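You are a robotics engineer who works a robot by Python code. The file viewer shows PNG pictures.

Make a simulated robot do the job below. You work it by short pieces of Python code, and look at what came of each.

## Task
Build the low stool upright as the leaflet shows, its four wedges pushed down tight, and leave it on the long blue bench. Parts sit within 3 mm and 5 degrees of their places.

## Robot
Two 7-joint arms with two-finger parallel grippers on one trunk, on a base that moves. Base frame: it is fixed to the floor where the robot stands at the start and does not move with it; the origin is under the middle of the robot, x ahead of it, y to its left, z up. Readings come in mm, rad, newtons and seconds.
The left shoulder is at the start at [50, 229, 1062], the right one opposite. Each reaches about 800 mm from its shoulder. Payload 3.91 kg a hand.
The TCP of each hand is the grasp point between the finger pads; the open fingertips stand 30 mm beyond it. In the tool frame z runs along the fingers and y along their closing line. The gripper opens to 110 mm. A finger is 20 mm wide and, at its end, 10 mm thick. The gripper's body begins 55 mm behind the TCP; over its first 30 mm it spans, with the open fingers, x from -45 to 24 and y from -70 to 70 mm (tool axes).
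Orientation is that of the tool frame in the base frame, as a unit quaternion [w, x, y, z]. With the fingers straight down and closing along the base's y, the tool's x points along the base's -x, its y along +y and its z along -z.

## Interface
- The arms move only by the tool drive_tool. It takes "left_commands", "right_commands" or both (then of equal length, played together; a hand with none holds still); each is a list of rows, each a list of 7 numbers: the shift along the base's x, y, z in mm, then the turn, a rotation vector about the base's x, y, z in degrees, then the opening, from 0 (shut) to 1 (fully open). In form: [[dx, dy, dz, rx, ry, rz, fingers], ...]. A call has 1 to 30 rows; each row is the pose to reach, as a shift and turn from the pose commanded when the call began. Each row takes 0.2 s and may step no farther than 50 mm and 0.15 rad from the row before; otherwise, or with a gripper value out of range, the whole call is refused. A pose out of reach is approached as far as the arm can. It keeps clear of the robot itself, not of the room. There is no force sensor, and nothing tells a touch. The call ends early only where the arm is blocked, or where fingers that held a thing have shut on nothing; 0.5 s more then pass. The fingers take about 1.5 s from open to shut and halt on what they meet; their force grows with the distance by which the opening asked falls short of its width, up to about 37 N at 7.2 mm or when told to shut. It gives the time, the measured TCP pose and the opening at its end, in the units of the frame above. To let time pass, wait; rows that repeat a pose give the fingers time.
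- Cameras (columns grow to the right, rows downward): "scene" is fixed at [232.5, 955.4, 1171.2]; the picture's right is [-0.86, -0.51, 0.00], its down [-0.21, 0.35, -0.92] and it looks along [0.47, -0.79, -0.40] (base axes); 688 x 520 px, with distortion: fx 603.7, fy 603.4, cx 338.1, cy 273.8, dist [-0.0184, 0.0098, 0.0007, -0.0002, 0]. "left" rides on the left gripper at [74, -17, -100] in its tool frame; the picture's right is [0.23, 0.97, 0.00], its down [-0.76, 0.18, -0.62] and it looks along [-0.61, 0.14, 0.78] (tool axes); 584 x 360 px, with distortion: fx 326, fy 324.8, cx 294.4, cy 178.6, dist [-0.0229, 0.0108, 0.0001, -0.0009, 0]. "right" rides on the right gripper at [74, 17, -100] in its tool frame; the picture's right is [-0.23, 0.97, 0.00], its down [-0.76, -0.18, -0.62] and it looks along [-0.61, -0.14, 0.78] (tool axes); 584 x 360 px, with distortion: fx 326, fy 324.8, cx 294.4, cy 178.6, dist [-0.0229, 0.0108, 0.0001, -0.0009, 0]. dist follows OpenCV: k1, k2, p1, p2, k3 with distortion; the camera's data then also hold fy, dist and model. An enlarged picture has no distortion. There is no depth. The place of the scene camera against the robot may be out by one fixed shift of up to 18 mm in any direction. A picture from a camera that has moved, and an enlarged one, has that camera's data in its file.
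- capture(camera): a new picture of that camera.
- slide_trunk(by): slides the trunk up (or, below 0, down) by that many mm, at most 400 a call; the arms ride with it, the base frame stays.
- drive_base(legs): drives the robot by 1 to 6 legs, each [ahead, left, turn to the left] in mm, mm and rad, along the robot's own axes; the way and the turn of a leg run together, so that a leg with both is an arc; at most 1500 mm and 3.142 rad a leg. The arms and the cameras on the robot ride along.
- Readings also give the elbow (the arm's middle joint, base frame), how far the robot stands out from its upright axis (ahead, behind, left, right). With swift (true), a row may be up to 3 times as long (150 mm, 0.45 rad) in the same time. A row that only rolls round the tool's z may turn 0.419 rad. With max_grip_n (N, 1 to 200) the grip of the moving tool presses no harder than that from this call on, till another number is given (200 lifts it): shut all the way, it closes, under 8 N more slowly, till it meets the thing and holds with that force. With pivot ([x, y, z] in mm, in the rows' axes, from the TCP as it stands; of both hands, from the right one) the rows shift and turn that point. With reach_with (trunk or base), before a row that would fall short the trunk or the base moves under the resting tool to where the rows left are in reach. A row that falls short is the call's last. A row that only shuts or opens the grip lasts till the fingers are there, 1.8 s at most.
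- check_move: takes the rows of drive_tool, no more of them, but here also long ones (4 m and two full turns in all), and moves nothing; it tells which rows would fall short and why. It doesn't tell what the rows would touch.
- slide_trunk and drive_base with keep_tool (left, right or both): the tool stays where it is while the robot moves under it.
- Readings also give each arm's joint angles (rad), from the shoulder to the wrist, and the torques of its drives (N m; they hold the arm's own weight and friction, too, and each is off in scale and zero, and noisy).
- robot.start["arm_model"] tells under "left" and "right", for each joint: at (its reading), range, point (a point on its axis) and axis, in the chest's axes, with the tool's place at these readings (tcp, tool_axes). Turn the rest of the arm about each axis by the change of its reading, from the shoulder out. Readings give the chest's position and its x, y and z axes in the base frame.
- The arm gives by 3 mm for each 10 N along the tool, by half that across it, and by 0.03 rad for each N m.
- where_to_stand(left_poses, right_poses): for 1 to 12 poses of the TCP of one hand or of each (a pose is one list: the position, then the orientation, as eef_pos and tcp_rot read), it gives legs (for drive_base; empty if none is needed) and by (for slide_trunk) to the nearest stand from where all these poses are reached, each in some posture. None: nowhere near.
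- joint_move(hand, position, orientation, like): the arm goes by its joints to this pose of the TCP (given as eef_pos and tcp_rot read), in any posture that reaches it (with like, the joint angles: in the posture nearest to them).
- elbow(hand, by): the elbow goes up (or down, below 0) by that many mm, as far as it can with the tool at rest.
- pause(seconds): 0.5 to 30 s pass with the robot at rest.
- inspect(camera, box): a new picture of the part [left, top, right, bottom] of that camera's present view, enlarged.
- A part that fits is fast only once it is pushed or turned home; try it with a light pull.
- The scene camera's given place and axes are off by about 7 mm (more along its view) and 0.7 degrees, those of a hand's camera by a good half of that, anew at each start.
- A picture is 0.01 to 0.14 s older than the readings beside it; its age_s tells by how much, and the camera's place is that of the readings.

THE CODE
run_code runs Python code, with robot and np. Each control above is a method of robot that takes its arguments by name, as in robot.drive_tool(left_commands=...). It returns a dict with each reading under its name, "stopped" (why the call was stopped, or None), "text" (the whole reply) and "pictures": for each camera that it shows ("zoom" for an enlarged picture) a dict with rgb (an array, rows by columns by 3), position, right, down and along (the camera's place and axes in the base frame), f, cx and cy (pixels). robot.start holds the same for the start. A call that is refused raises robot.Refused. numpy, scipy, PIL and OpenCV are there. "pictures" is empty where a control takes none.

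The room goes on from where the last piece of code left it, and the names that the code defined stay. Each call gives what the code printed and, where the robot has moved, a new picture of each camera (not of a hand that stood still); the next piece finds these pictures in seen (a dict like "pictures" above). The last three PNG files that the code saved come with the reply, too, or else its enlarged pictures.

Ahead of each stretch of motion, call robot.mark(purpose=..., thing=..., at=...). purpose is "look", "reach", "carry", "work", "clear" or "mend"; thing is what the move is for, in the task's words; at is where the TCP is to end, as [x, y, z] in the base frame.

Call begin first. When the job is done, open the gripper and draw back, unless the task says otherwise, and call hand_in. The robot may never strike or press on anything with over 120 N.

Request:
begin()

```text
The code runs in /workdir/runs/start0.
time: 0.0
left_eef_pos: [446.8, 364.5, 1060.0]
left_tcp_rot: [0.0, 0.0, 1.0, 0.0]
left_grip_width: 110.0
left_joint angles: [-0.475, 2.285, 0.579, 1.571, 2.192, -1.557, 0.367]
left_joint torques: [11.5, 7.13, 5.39, -3.58, 0.01, 0.08, 0.04]
left_elbow: [161.7, 457.4, 1241.7]
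right_eef_pos: [471.2, -424.7, 966.4]
right_tcp_rot: [0.0, 0.0, 1.0, 0.0]
right_grip_width: 109.8
right_joint angles: [1.588, 1.15, -1.295, 1.497, -1.585, 1.862, -2.793]
right_joint torques: [12.2, -0.22, 2.58, -0.59, 0.09, 0.07, -0.02]
right_elbow: [196.3, -504.9, 1068.9]
trunk travel left (down, up): [-282.0, 221.0]
robot x, y, heading: [0.5, -0.2, 0.003]
stands out: [516.0, 295.0, 528.0, 565.0]
chest position: [-0.2, 0.6, 1062.4]
chest axes: [[1.0, 0.0, 0.0], [0.0, 1.0, 0.0], [0.0, 0.0, 1.0]]
at 0 s; pictures: scene, right, left
```

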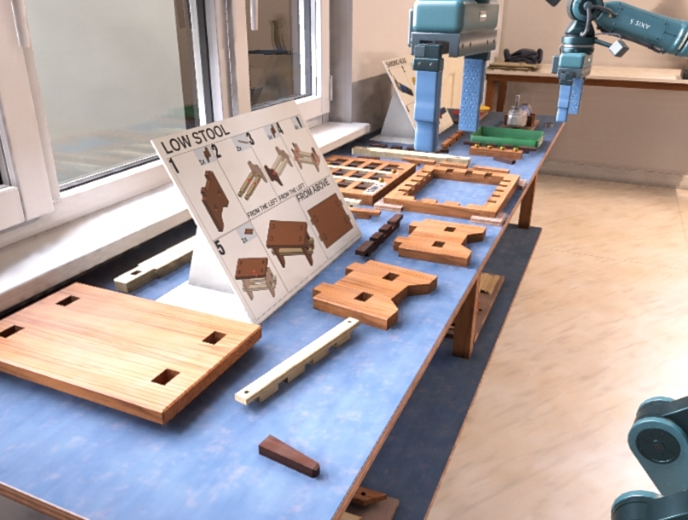

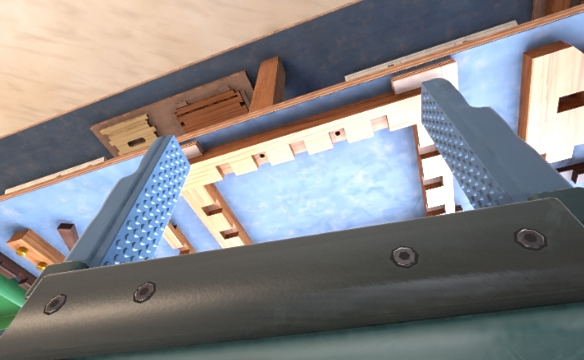

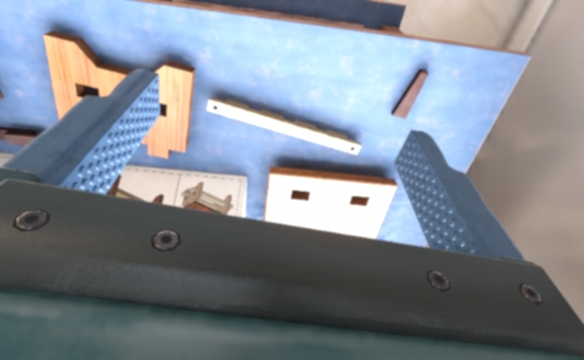

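```python
print(robot.start.keys())
print(robot.start['arm_model'])
r=robot.inspect(camera='scene', box=[140,95,370,330])
print(r['text'])
from PIL import Image
Image.fromarray(r['pictures']['zoom']['rgb']).save('a.png')
print({k:v for k,v in r['pictures']['zoom'].items() if k!='rgb'}, r['pictures']['zoom']['rgb'].shape)
```

```text
dict_keys(['stopped', 'text', 'time', 'left_eef_pos', 'left_tcp_rot', 'left_grip_width', 'left_joint angles', 'left_joint torques', 'left_elbow', 'right_eef_pos', 'right_tcp_rot', 'right_grip_width', 'right_joint angles', 'right_joint torques', 'right_elbow', 'trunk travel left (down, up)', 'robot x, y, heading', 'stands out', 'chest position', 'chest axes', 'pictures', 'arm_model'])
{'left': {'at': [-0.47456, 2.28376, 0.5798, 1.57062, 2.19178, -1.55718, 0.36652], 'range': [[-1.15192, 2.96706], [-0.40143, 2.56563], [-2.56563, 2.56563], [0.03491, 2.51327], [-2.86234, 2.86234], [-2.00713, 2.00713], [-3.00197, 3.00197]], 'point': [[50.0, 164.6, 0.0], [50.0, 229.0, 0.0], [77.8, 299.3, 54.1], [161.3, 456.3, 180.1], [256.9, 437.1, 190.4], [447.4, 364.0, 187.7], [447.4, 364.0, 132.7]], 'axis': [[0.0, -1.0, 0.0], [0.8895, 0.0, -0.457], [-0.2989, -0.7564, -0.5818], [0.1981, 0.5472, -0.8132], [-0.9335, 0.3582, 0.0136], [-0.3582, -0.9336, -0.0001], [-0.0001, -0.0001, 1.0]], 'slides': [False, False, False, False, False, False, False], 'tcp': [447.4, 364.0, -2.3], 'tool_axes': [[-1.0, -0.0002, -0.0001], [-0.0002, 1.0, 0.0001], [0.0001, 0.0001, -1.0]]}, 'right': {'at': [1.58773, 1.14965, -1.29451, 1.49837, -1.58493, 1.86227, -2.7934], 'range': [[-1.15192, 2.96706], [-0.40143, 2.56563], [-2.56563, 2.56563], [0.03491, 2.51327], [-2.86234, 2.86234], [-2.00713, 2.00713], [-3.00197, 3.00197]], 'point': [[50.0, -164.6, 0.0], [50.0, -229.0, 0.0], [88.0, -313.9,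 0.6], [194.2, -504.0, 7.9], [287.5, -491.5, 35.2], [471.2, -425.0, 93.8], [471.2, -424.9, 38.8]], 'axis': [[0.0, -1.0, 0.0], [0.0169, 0.0, -0.9999], [0.4087, -0.9126, 0.0069], [-0.2652, -0.1115, 0.9577], [0.9006, 0.3262, 0.2874], [-0.3407, 0.9402, 0.0004], [-0.0002, 0.0004, -1.0]], 'slides': [False, False, False, False, False, False, False], 'tcp': [471.2, -424.9, -96.2], 'tool_axes': [[-1.0, 0.0006, 0.0002], [0.0006, 1.0, 0.0004], [-0.0002, 0.0004, -1.0]]}}
2.19 times; it has an f, cx and cy of its own
{'position': array([ 232.5,  955.4, 1171.2]), 'right': array([-0.8608, -0.5089,  0.    ]), 'down': array([-0.2052,  0.3471, -0.9151]), 'along': array([ 0.4657, -0.7877, -0.4032]), 'f': 1320.8, 'cx': 526.4, 'cy': 392.8, 'age_s': 0.039} (516, 688, 3)
at 0 s; pictures: a.png
```

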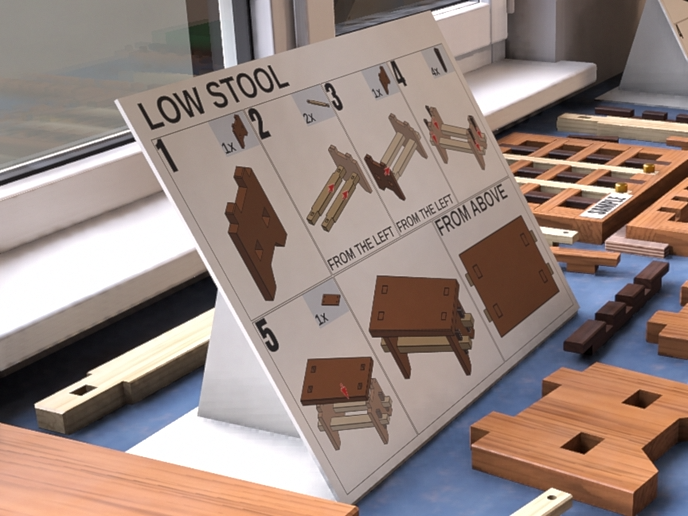

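```python
def zoom(cam, box, name):
    r=robot.inspect(camera=cam, box=box)
    p=r['pictures']['zoom']
    Image.fromarray(p['rgb']).save(name)
    return p
z1=zoom('scene',[160,130,290,228],'a.png')
z2=zoom('scene',[235,108,350,195],'b.png')
z3=zoom('scene',[210,200,360,312],'c.png')
```

```text
at 0 s; pictures: a.png, b.png, c.png
```

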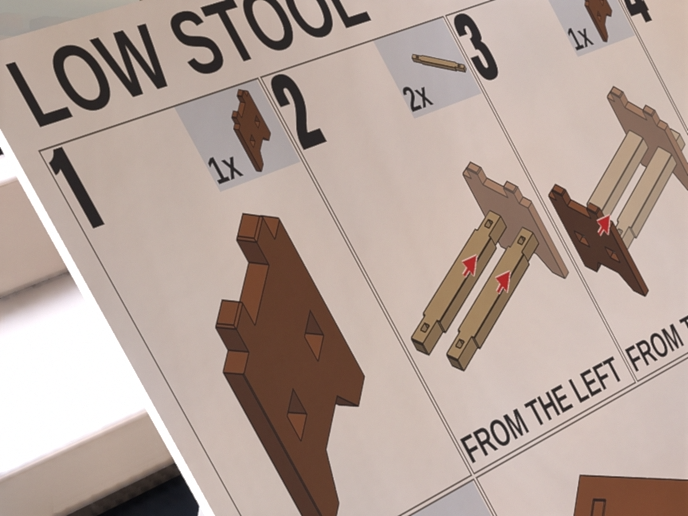

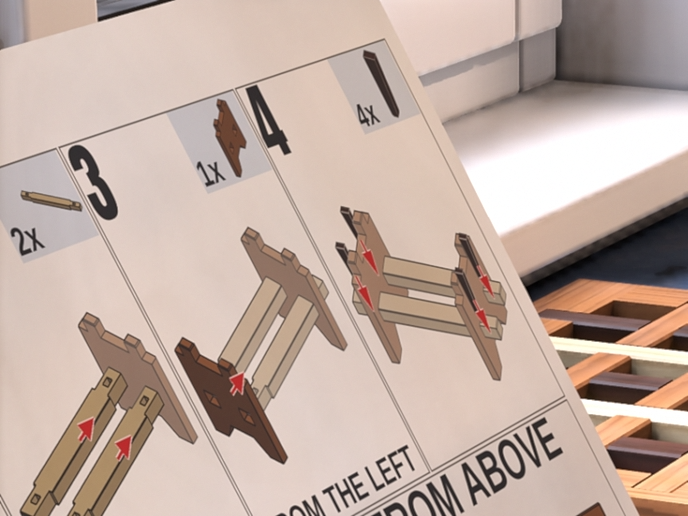

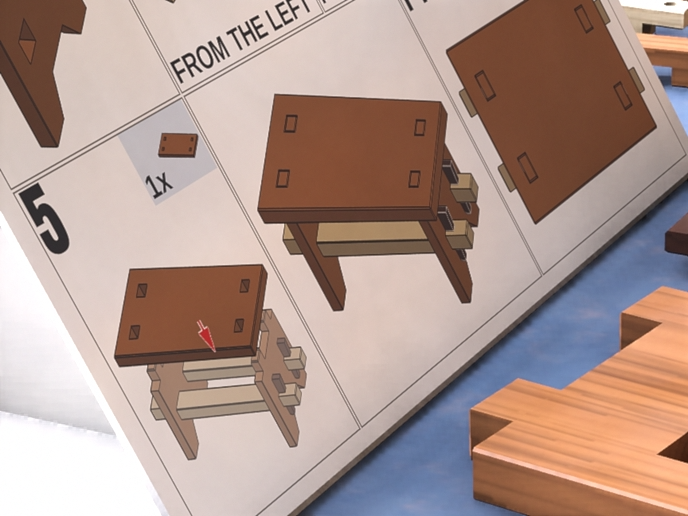

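```python
z1=zoom('scene',[300,130,470,258],'a.png')
z2=zoom('scene',[420,80,580,200],'b.png')
z3=zoom('scene',[290,200,500,358],'c.png')
```

```text
at 0 s; pictures: a.png, b.png, c.png
```

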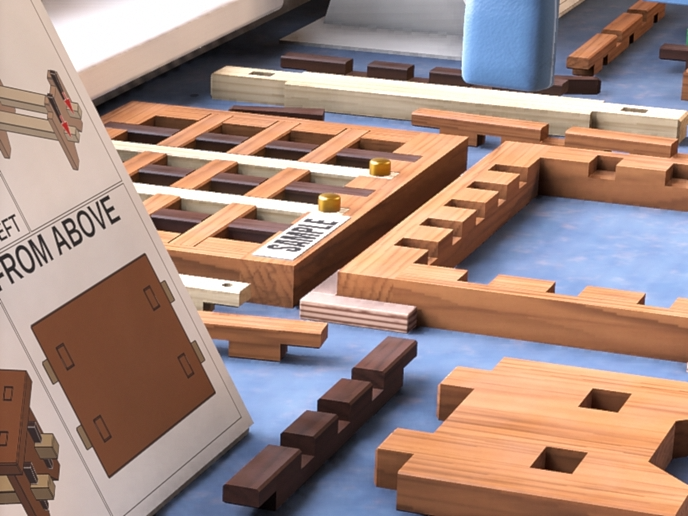

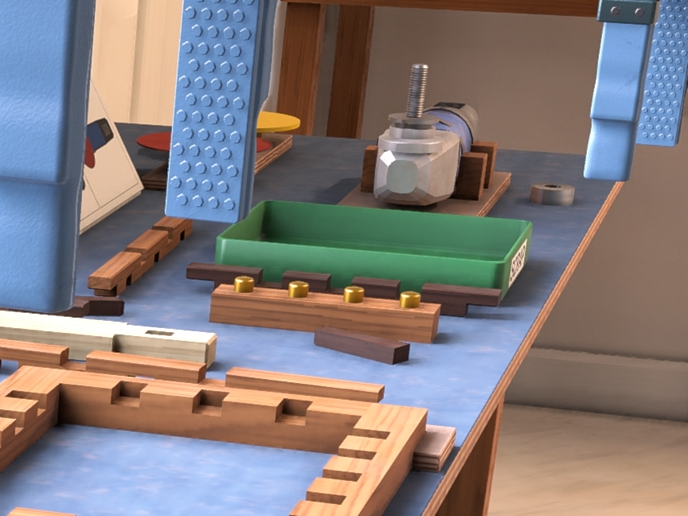

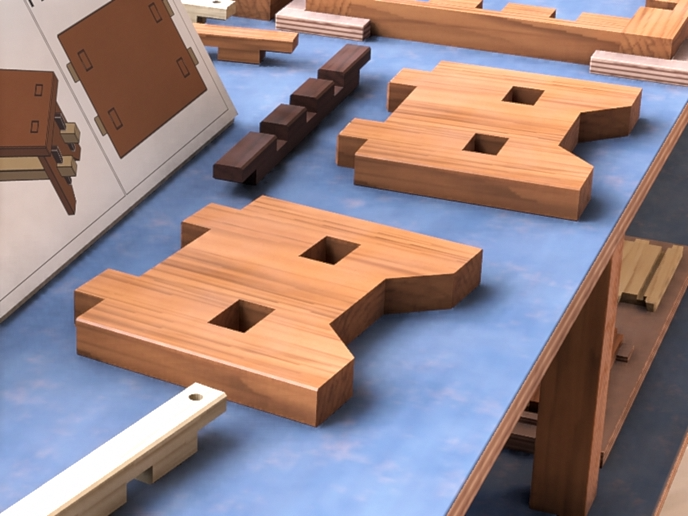

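```python
z1=zoom('scene',[0,230,290,448],'a.png')
z2=zoom('scene',[90,210,230,315],'b.png')
z3=zoom('scene',[220,390,380,510],'c.png')
```

```text
at 0 s; pictures: a.png, b.png, c.png
```

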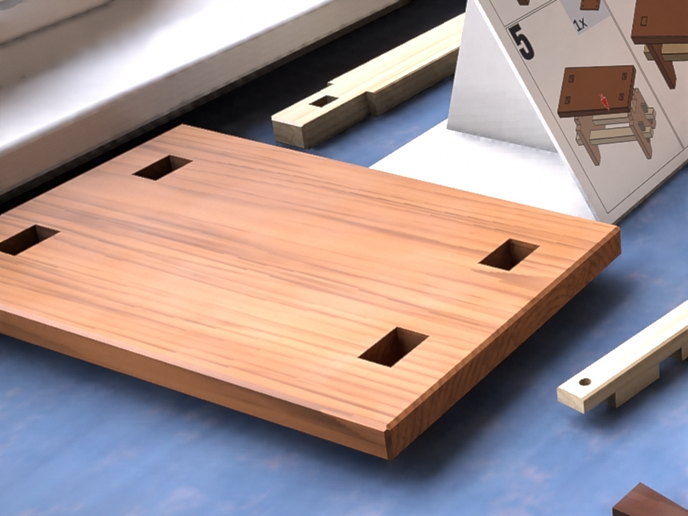

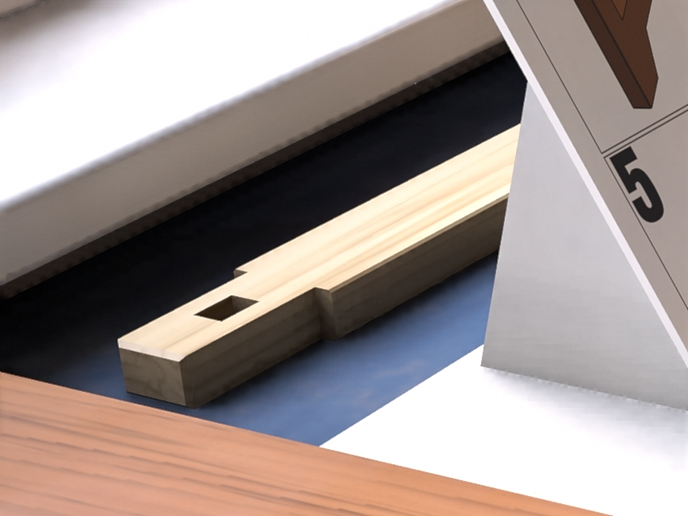

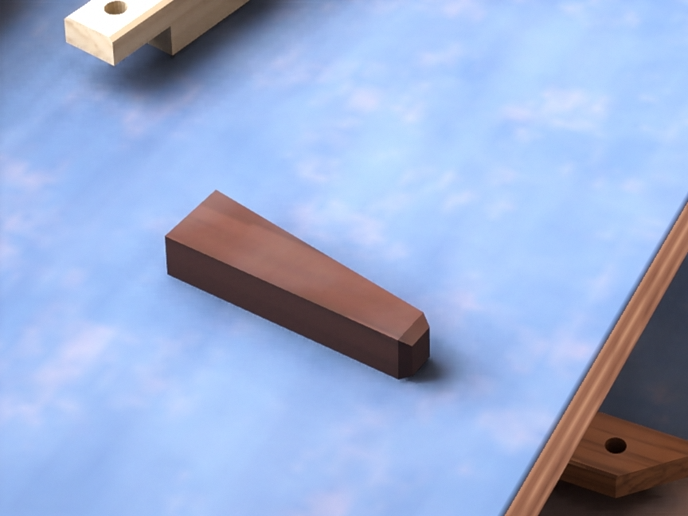

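```python
import cv2
from scipy.spatial.transform import Rotation as Rot
S=robot.capture(camera='scene')['pictures']['scene']
L0=robot.capture(camera='left')['pictures']['left']
R0=robot.capture(camera='right')['pictures']['right']
for p in (S,L0,R0): print({k:v for k,v in p.items() if k!='rgb'})
zl1=zoom('left',[350,40,490,145],'a.png')
zl2=zoom('left',[20,10,230,168],'b.png')
zl3=zoom('left',[190,80,410,245],'c.png')
print({k:v for k,v in zl1.items() if k!='rgb'},zl1['rgb'].shape)
```

```text
{'position': array([ 232.5,  955.4, 1171.2]), 'right': array([-0.8608, -0.5089,  0.    ]), 'down': array([-0.2052,  0.3471, -0.9151]), 'along': array([ 0.4657, -0.7877, -0.4032]), 'f': 603.7, 'cx': 338.1, 'cy': 273.8, 'fy': 603.4, 'dist': array([-0.0184,  0.0098,  0.0007, -0.0002,  0.    ]), 'model': 'radial', 'age_s': 0.039}
{'position': array([ 373.7,  346.5, 1159.1]), 'right': array([-0.2262,  0.9741,  0.    ]), 'down': array([0.7611, 0.1767, 0.6241]), 'along': array([ 0.608 ,  0.1412, -0.7813]), 'f': 326.0, 'cx': 294.4, 'cy': 178.6, 'fy': 324.8, 'dist': array([-0.0229,  0.0108,  0.0001, -0.0009,  0.    ]), 'model': 'radial', 'age_s': 0.04}
{'position': array([ 398.2, -407.4, 1065.4]), 'right': array([ 2.270e-01,  9.739e-01, -6.000e-04]), 'down': array([ 0.7617, -0.1772,  0.6232]), 'along': array([ 0.6069, -0.1418, -0.782 ]), 'f': 326.0, 'cx': 294.4, 'cy': 178.6, 'fy': 324.8, 'dist': array([-0.0229,  0.0108,  0.0001, -0.0009,  0.    ]), 'model': 'radial', 'age_s': 0.021}
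{'position': array([ 373.7,  346.5, 1159.1]), 'right': array([-0.2262,  0.9741,  0.    ]), 'down': array([0.7611, 0.1767, 0.6241]), 'along': array([ 0.608 ,  0.1412, -0.7813]), 'f': 1096.3, 'cx': -134.5, 'cy': 472.9, 'age_s': 0.04} (359, 584, 3)
at 0 s; pictures: a.png, b.png, c.png
```

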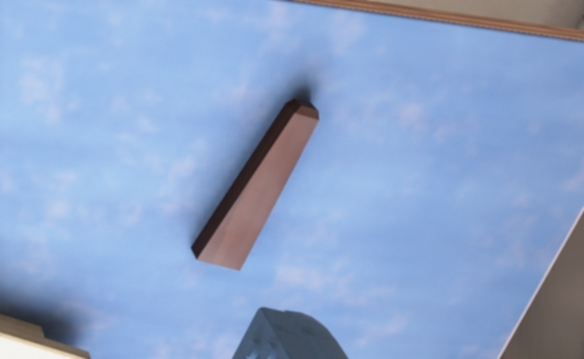

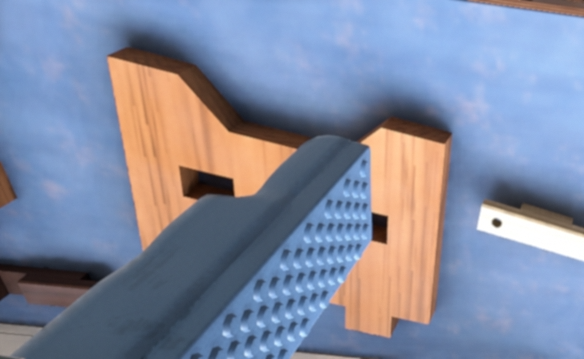

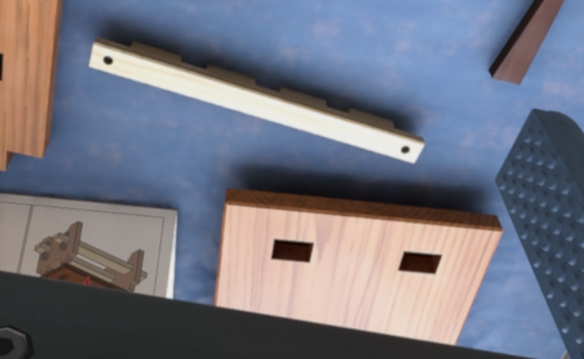

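```python
np.set_printoptions(precision=1, suppress=True)
def ray(p,u,v):
    if 'dist' in p:
        K=np.array([[p['f'],0,p['cx']],[0,p.get('fy',p['f']),p['cy']],[0,0,1]])
        x,y=cv2.undistortPoints(np.array([[[u,v]]],float),K,np.array(p['dist']))[0,0]
    else:
        x=(u-p['cx'])/p['f']; y=(v-p['cy'])/p['f']
    d=x*np.array(p['right'])+y*np.array(p['down'])+np.array(p['along'])
    return np.array(p['position'],float), d/np.linalg.norm(d)
def onz(p,u,v,z):
    o,d=ray(p,u,v); return o+d*(z-o[2])/d[2]
def tri(*obs):
    A=np.zeros((3,3));b=np.zeros(3);rs=[]
    for p,u,v in obs:
        o,d=ray(p,u,v);M=np.eye(3)-np.outer(d,d);A+=M;b+=M@o;rs.append((o,M))
    X=np.linalg.solve(A,b)
    return X,[round(float(np.linalg.norm(M@(X-o))),1) for o,M in rs]
def proj(p,X):
    X=np.atleast_2d(np.array(X,float))-np.array(p['position'])
    x=X@p['right'];y=X@p['down'];z=X@p['along']
    x=x/z;y=y/z
    if 'dist' in p:
        k1,k2,p1,p2,k3=p['dist'];r2=x*x+y*y;g=1+k1*r2+k2*r2*r2+k3*r2**3
        x,y=x*g+2*p1*x*y+p2*(r2+2*x*x), y*g+p1*(r2+2*y*y)+2*p2*x*y
    return np.stack([p['f']*x+p['cx'],p.get('fy',p['f'])*y+p['cy']],1)
print('wedge top corners',tri((z3,165,238),(zl1,240,270)),tri((z3,216,190),(zl1,196,260)))
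print('strip hole',tri((z1,585,382),(zl3,405,149)))
print('seat corner',tri((z1,388,428),(zl3,501,231)),tri((z1,618,226),(zl3,226,204)))
zE=zoom('scene',[290,200,500,358],'c.png')
print('end foot',tri((zE,319,390),(zl2,450,143)),tri((zE,482,249),(zl2,108,57)),tri((zE,354,358),(zl2,383,128)))
print('strip hole2',tri((zE,196,397),(zl3,108,60)))
```

```text
wedge top corners (array([562. , 554.8, 741.6]), [6.4, 6.4]) (array([561.5, 534.1, 742.4]), [6.4, 6.4])
strip hole (array([623.7, 494.6, 750.9]), [7.6, 7.6])
seat corner (array([668.7, 583.9, 762.8]), [7.1, 7.1]) (array([688.2, 380.6, 767.3]), [8.5, 8.5])
end foot (array([553.9, 260.3, 760.7]), [7.2, 7.2]) (array([546.3,  89.6, 765.3]), [7.6, 7.6]) (array([553.9, 224.1, 760.5]), [7.4, 7.4])
strip hole2 (array([599.4, 288.7, 756.9]), [7.8, 7.8])
at 0 s; pictures: c.png
```

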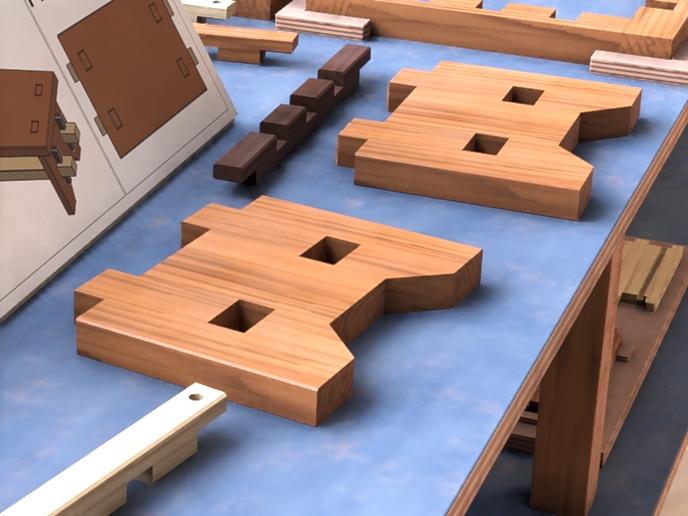

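```python
def mosaic(cam,nx,ny,W,H):
    out=[]
    for j in range(ny):
        for i in range(nx):
            box=[int(i*W/nx),int(j*H/ny),int((i+1)*W/nx),int((j+1)*H/ny)]
            box=[max(0,box[0]-3),max(0,box[1]-3),min(W,box[2]+3),min(H,box[3]+3)]
            out.append(robot.inspect(camera=cam,box=box)['pictures']['zoom'])
    return out
def stitch(tiles,f,W,H,cx,cy):
    img=np.zeros((H,W,3),np.uint8)
    for t in tiles:
        s=f/t['f']
        M=np.array([[s,0,cx-s*t['cx']],[0,s,cy-s*t['cy']]])
        w=cv2.warpAffine(t['rgb'],M,(W,H),flags=cv2.INTER_LINEAR)
        m=cv2.warpAffine(np.full(t['rgb'].shape[:2],255,np.uint8),M,(W,H),flags=cv2.INTER_LINEAR)==255
        img[m]=w[m]
    p={k:tiles[0][k] for k in('position','right','down','along')};p.update(f=f,cx=cx,cy=cy,rgb=img)
    return p
def big(cam,n):
    if cam=='scene': W,H,f,cx,cy=688,520,603.7,338.1,273.8
    else: W,H,f,cx,cy=584,360,326,294.4,178.6
    return stitch(mosaic(cam,n,n,W,H),f*n,W*n,H*n,cx*n,cy*n)
SB=big('scene',5)
def topmap(p,z,xr,yr,s=1.0,grid=50):
    # picture: up = +x, left = +y
    xs=np.arange(xr[1],xr[0],-1/s); ys=np.arange(yr[1],yr[0],-1/s)
    X,Y=np.meshgrid(xs,ys,indexing='ij')
    P=np.stack([X.ravel(),Y.ravel(),np.full(X.size,z)],1)
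    uv=proj(p,P).astype(np.float32)
    uv[((P-p['position'])@p['along'])<=0]=-1
    uv=uv.reshape(X.shape+(2,))
    im=cv2.remap(p['rgb'],uv[...,0],uv[...,1],cv2.INTER_LINEAR).copy()
    if grid:
        ov=im.copy()
        for x in range(int(np.ceil(xr[0]/grid))*grid,int(xr[1])+1,grid):
            r=int(round((xr[1]-x)*s)); cv2.line(ov,(0,r),(im.shape[1],r),(255,255,0),1)
        for y in range(int(np.ceil(yr[0]/grid))*grid,int(yr[1])+1,grid):
            c=int(round((yr[1]-y)*s)); cv2.line(ov,(c,0),(c,im.shape[0]),(255,255,0),1)
        im=cv2.addWeighted(ov,0.3,im,0.7,0)
        for x in range(int(np.ceil(xr[0]/grid))*grid,int(xr[1])+1,grid):
            cv2.putText(im,str(x),(2,int((xr[1]-x)*s)-2),0,0.4,(255,0,0),1)
        for y in range(int(np.ceil(yr[0]/grid))*grid,int(yr[1])+1,grid):
            cv2.putText(im,str(y),(int((yr[1]-y)*s)+2,12),0,0.4,(255,0,0),1)
    return im
def save(im,n): Image.fromarray(im).save(n)
save(topmap(SB,750,(400,1200),(-1100,800),0.8,100),'a.png')
LB0=big('left',3);RB0=big('right',3)
save(LB0['rgb'],'b.png');save(RB0['rgb'],'c.png')
```

```text
at 0 s; pictures: a.png, b.png, c.png
```

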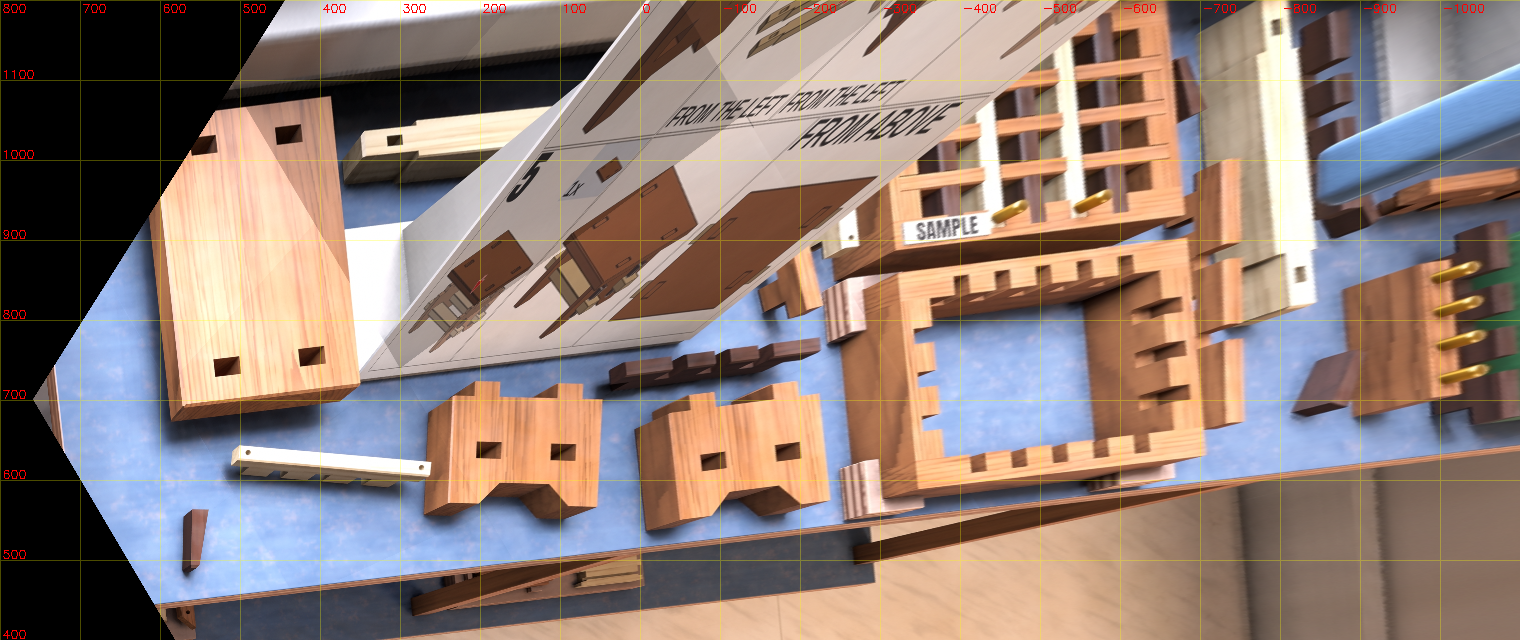

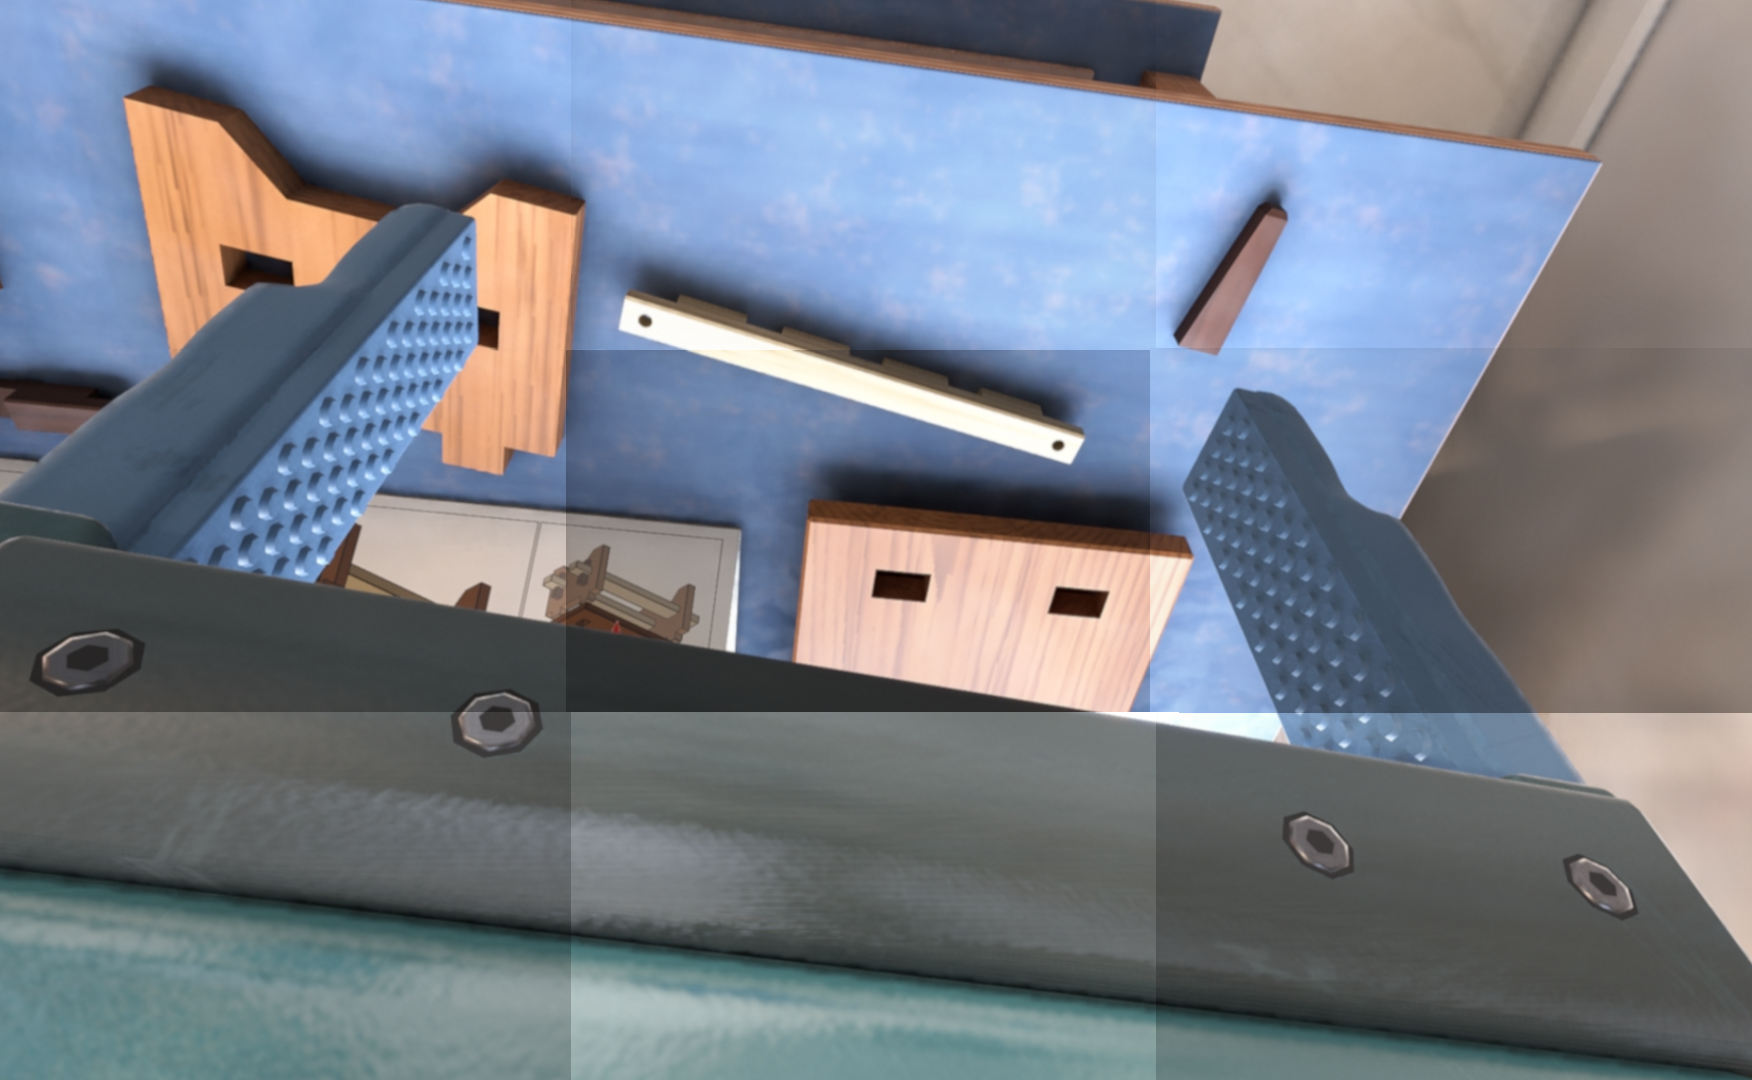

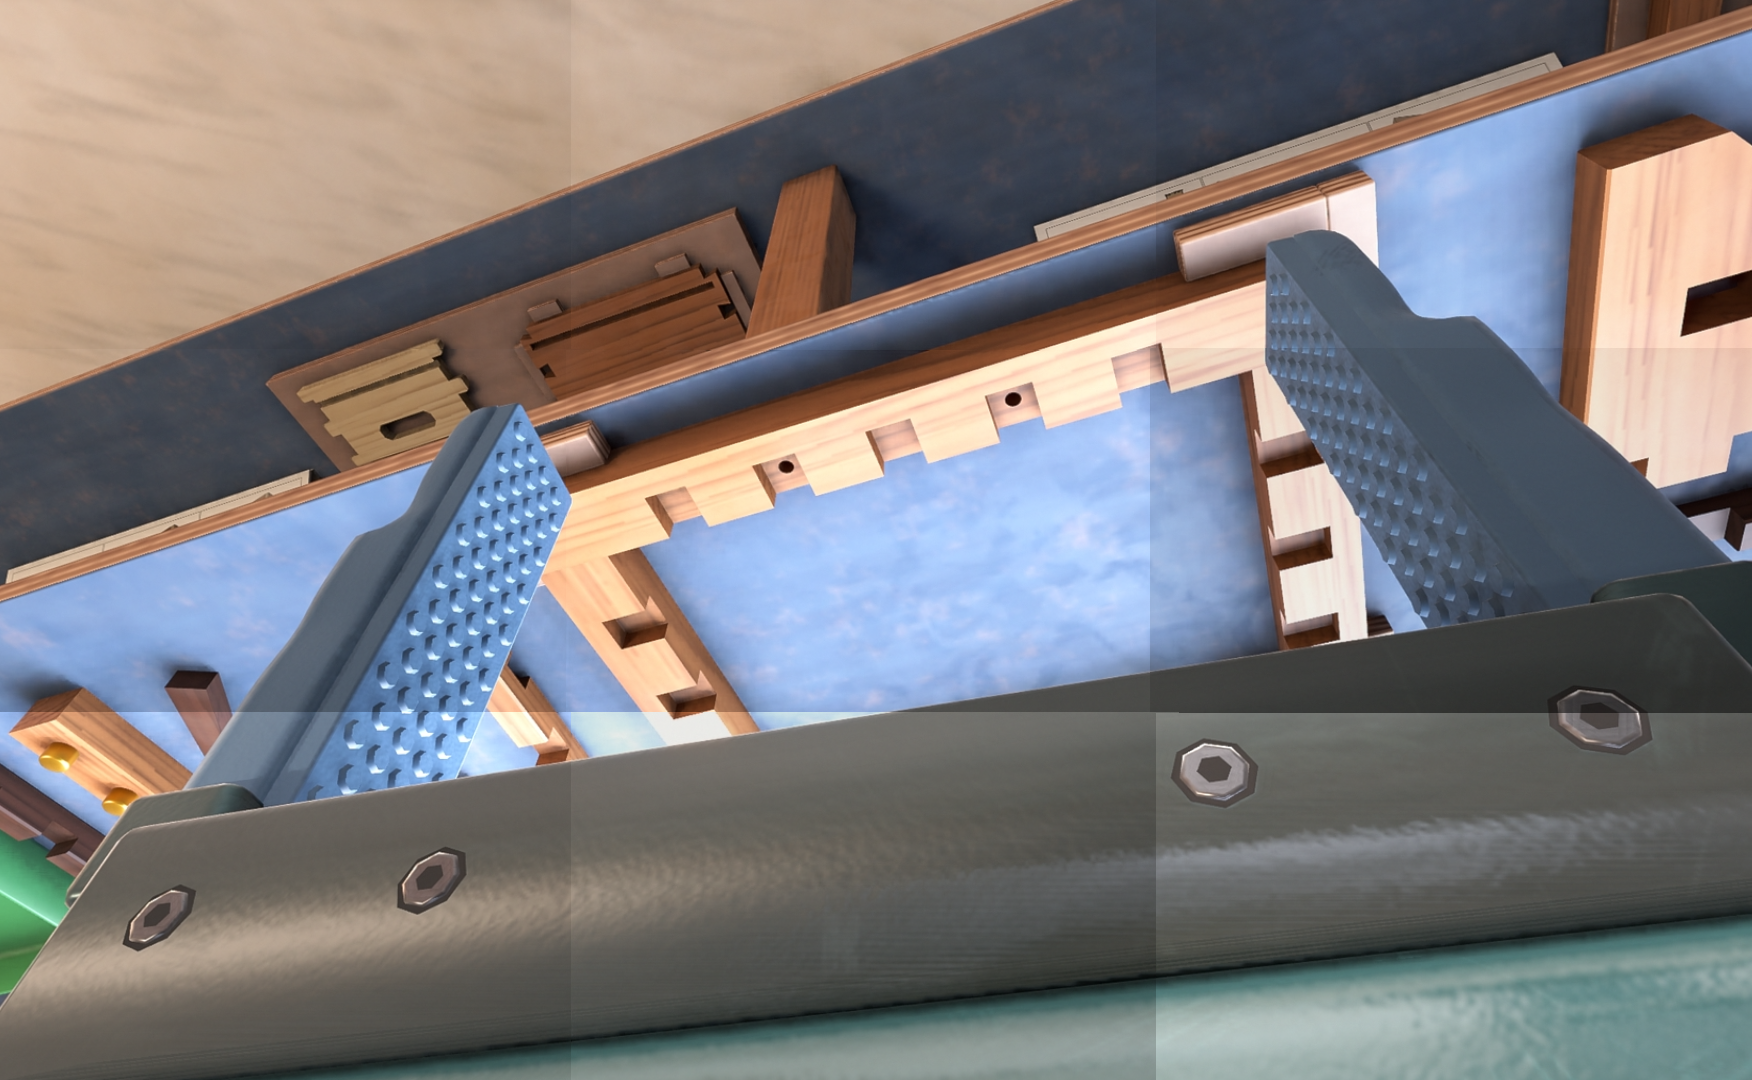

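```python
zz=robot.inspect(camera='scene', box=[140,95,370,330])['pictures']['zoom']
def toB(z,u,v,B): return [(u-z['cx'])/z['f']*B['f']+B['cx'],(v-z['cy'])/z['f']*B['f']+B['cy']]
src=np.float32([toB(zz,*q,SB) for q in [(118,99),(431,11),(579,309),(346,498)]])
Hm=cv2.getPerspectiveTransform(src,np.float32([[0,0],[1700,0],[1700,1200],[0,1200]]))
LEAF=cv2.warpPerspective(SB['rgb'],Hm,(1700,1200),flags=cv2.INTER_CUBIC);save(LEAF,'a.png')
save(cv2.resize(SB['rgb'][500:1350,1550:2850],None,fx=1.4,fy=1.4,interpolation=cv2.INTER_CUBIC),'b.png')
save(cv2.resize(SB['rgb'],None,fx=0.5,fy=0.5,interpolation=cv2.INTER_AREA),'c.png')
```

```text
at 0 s; pictures: a.png, b.png, c.png
```

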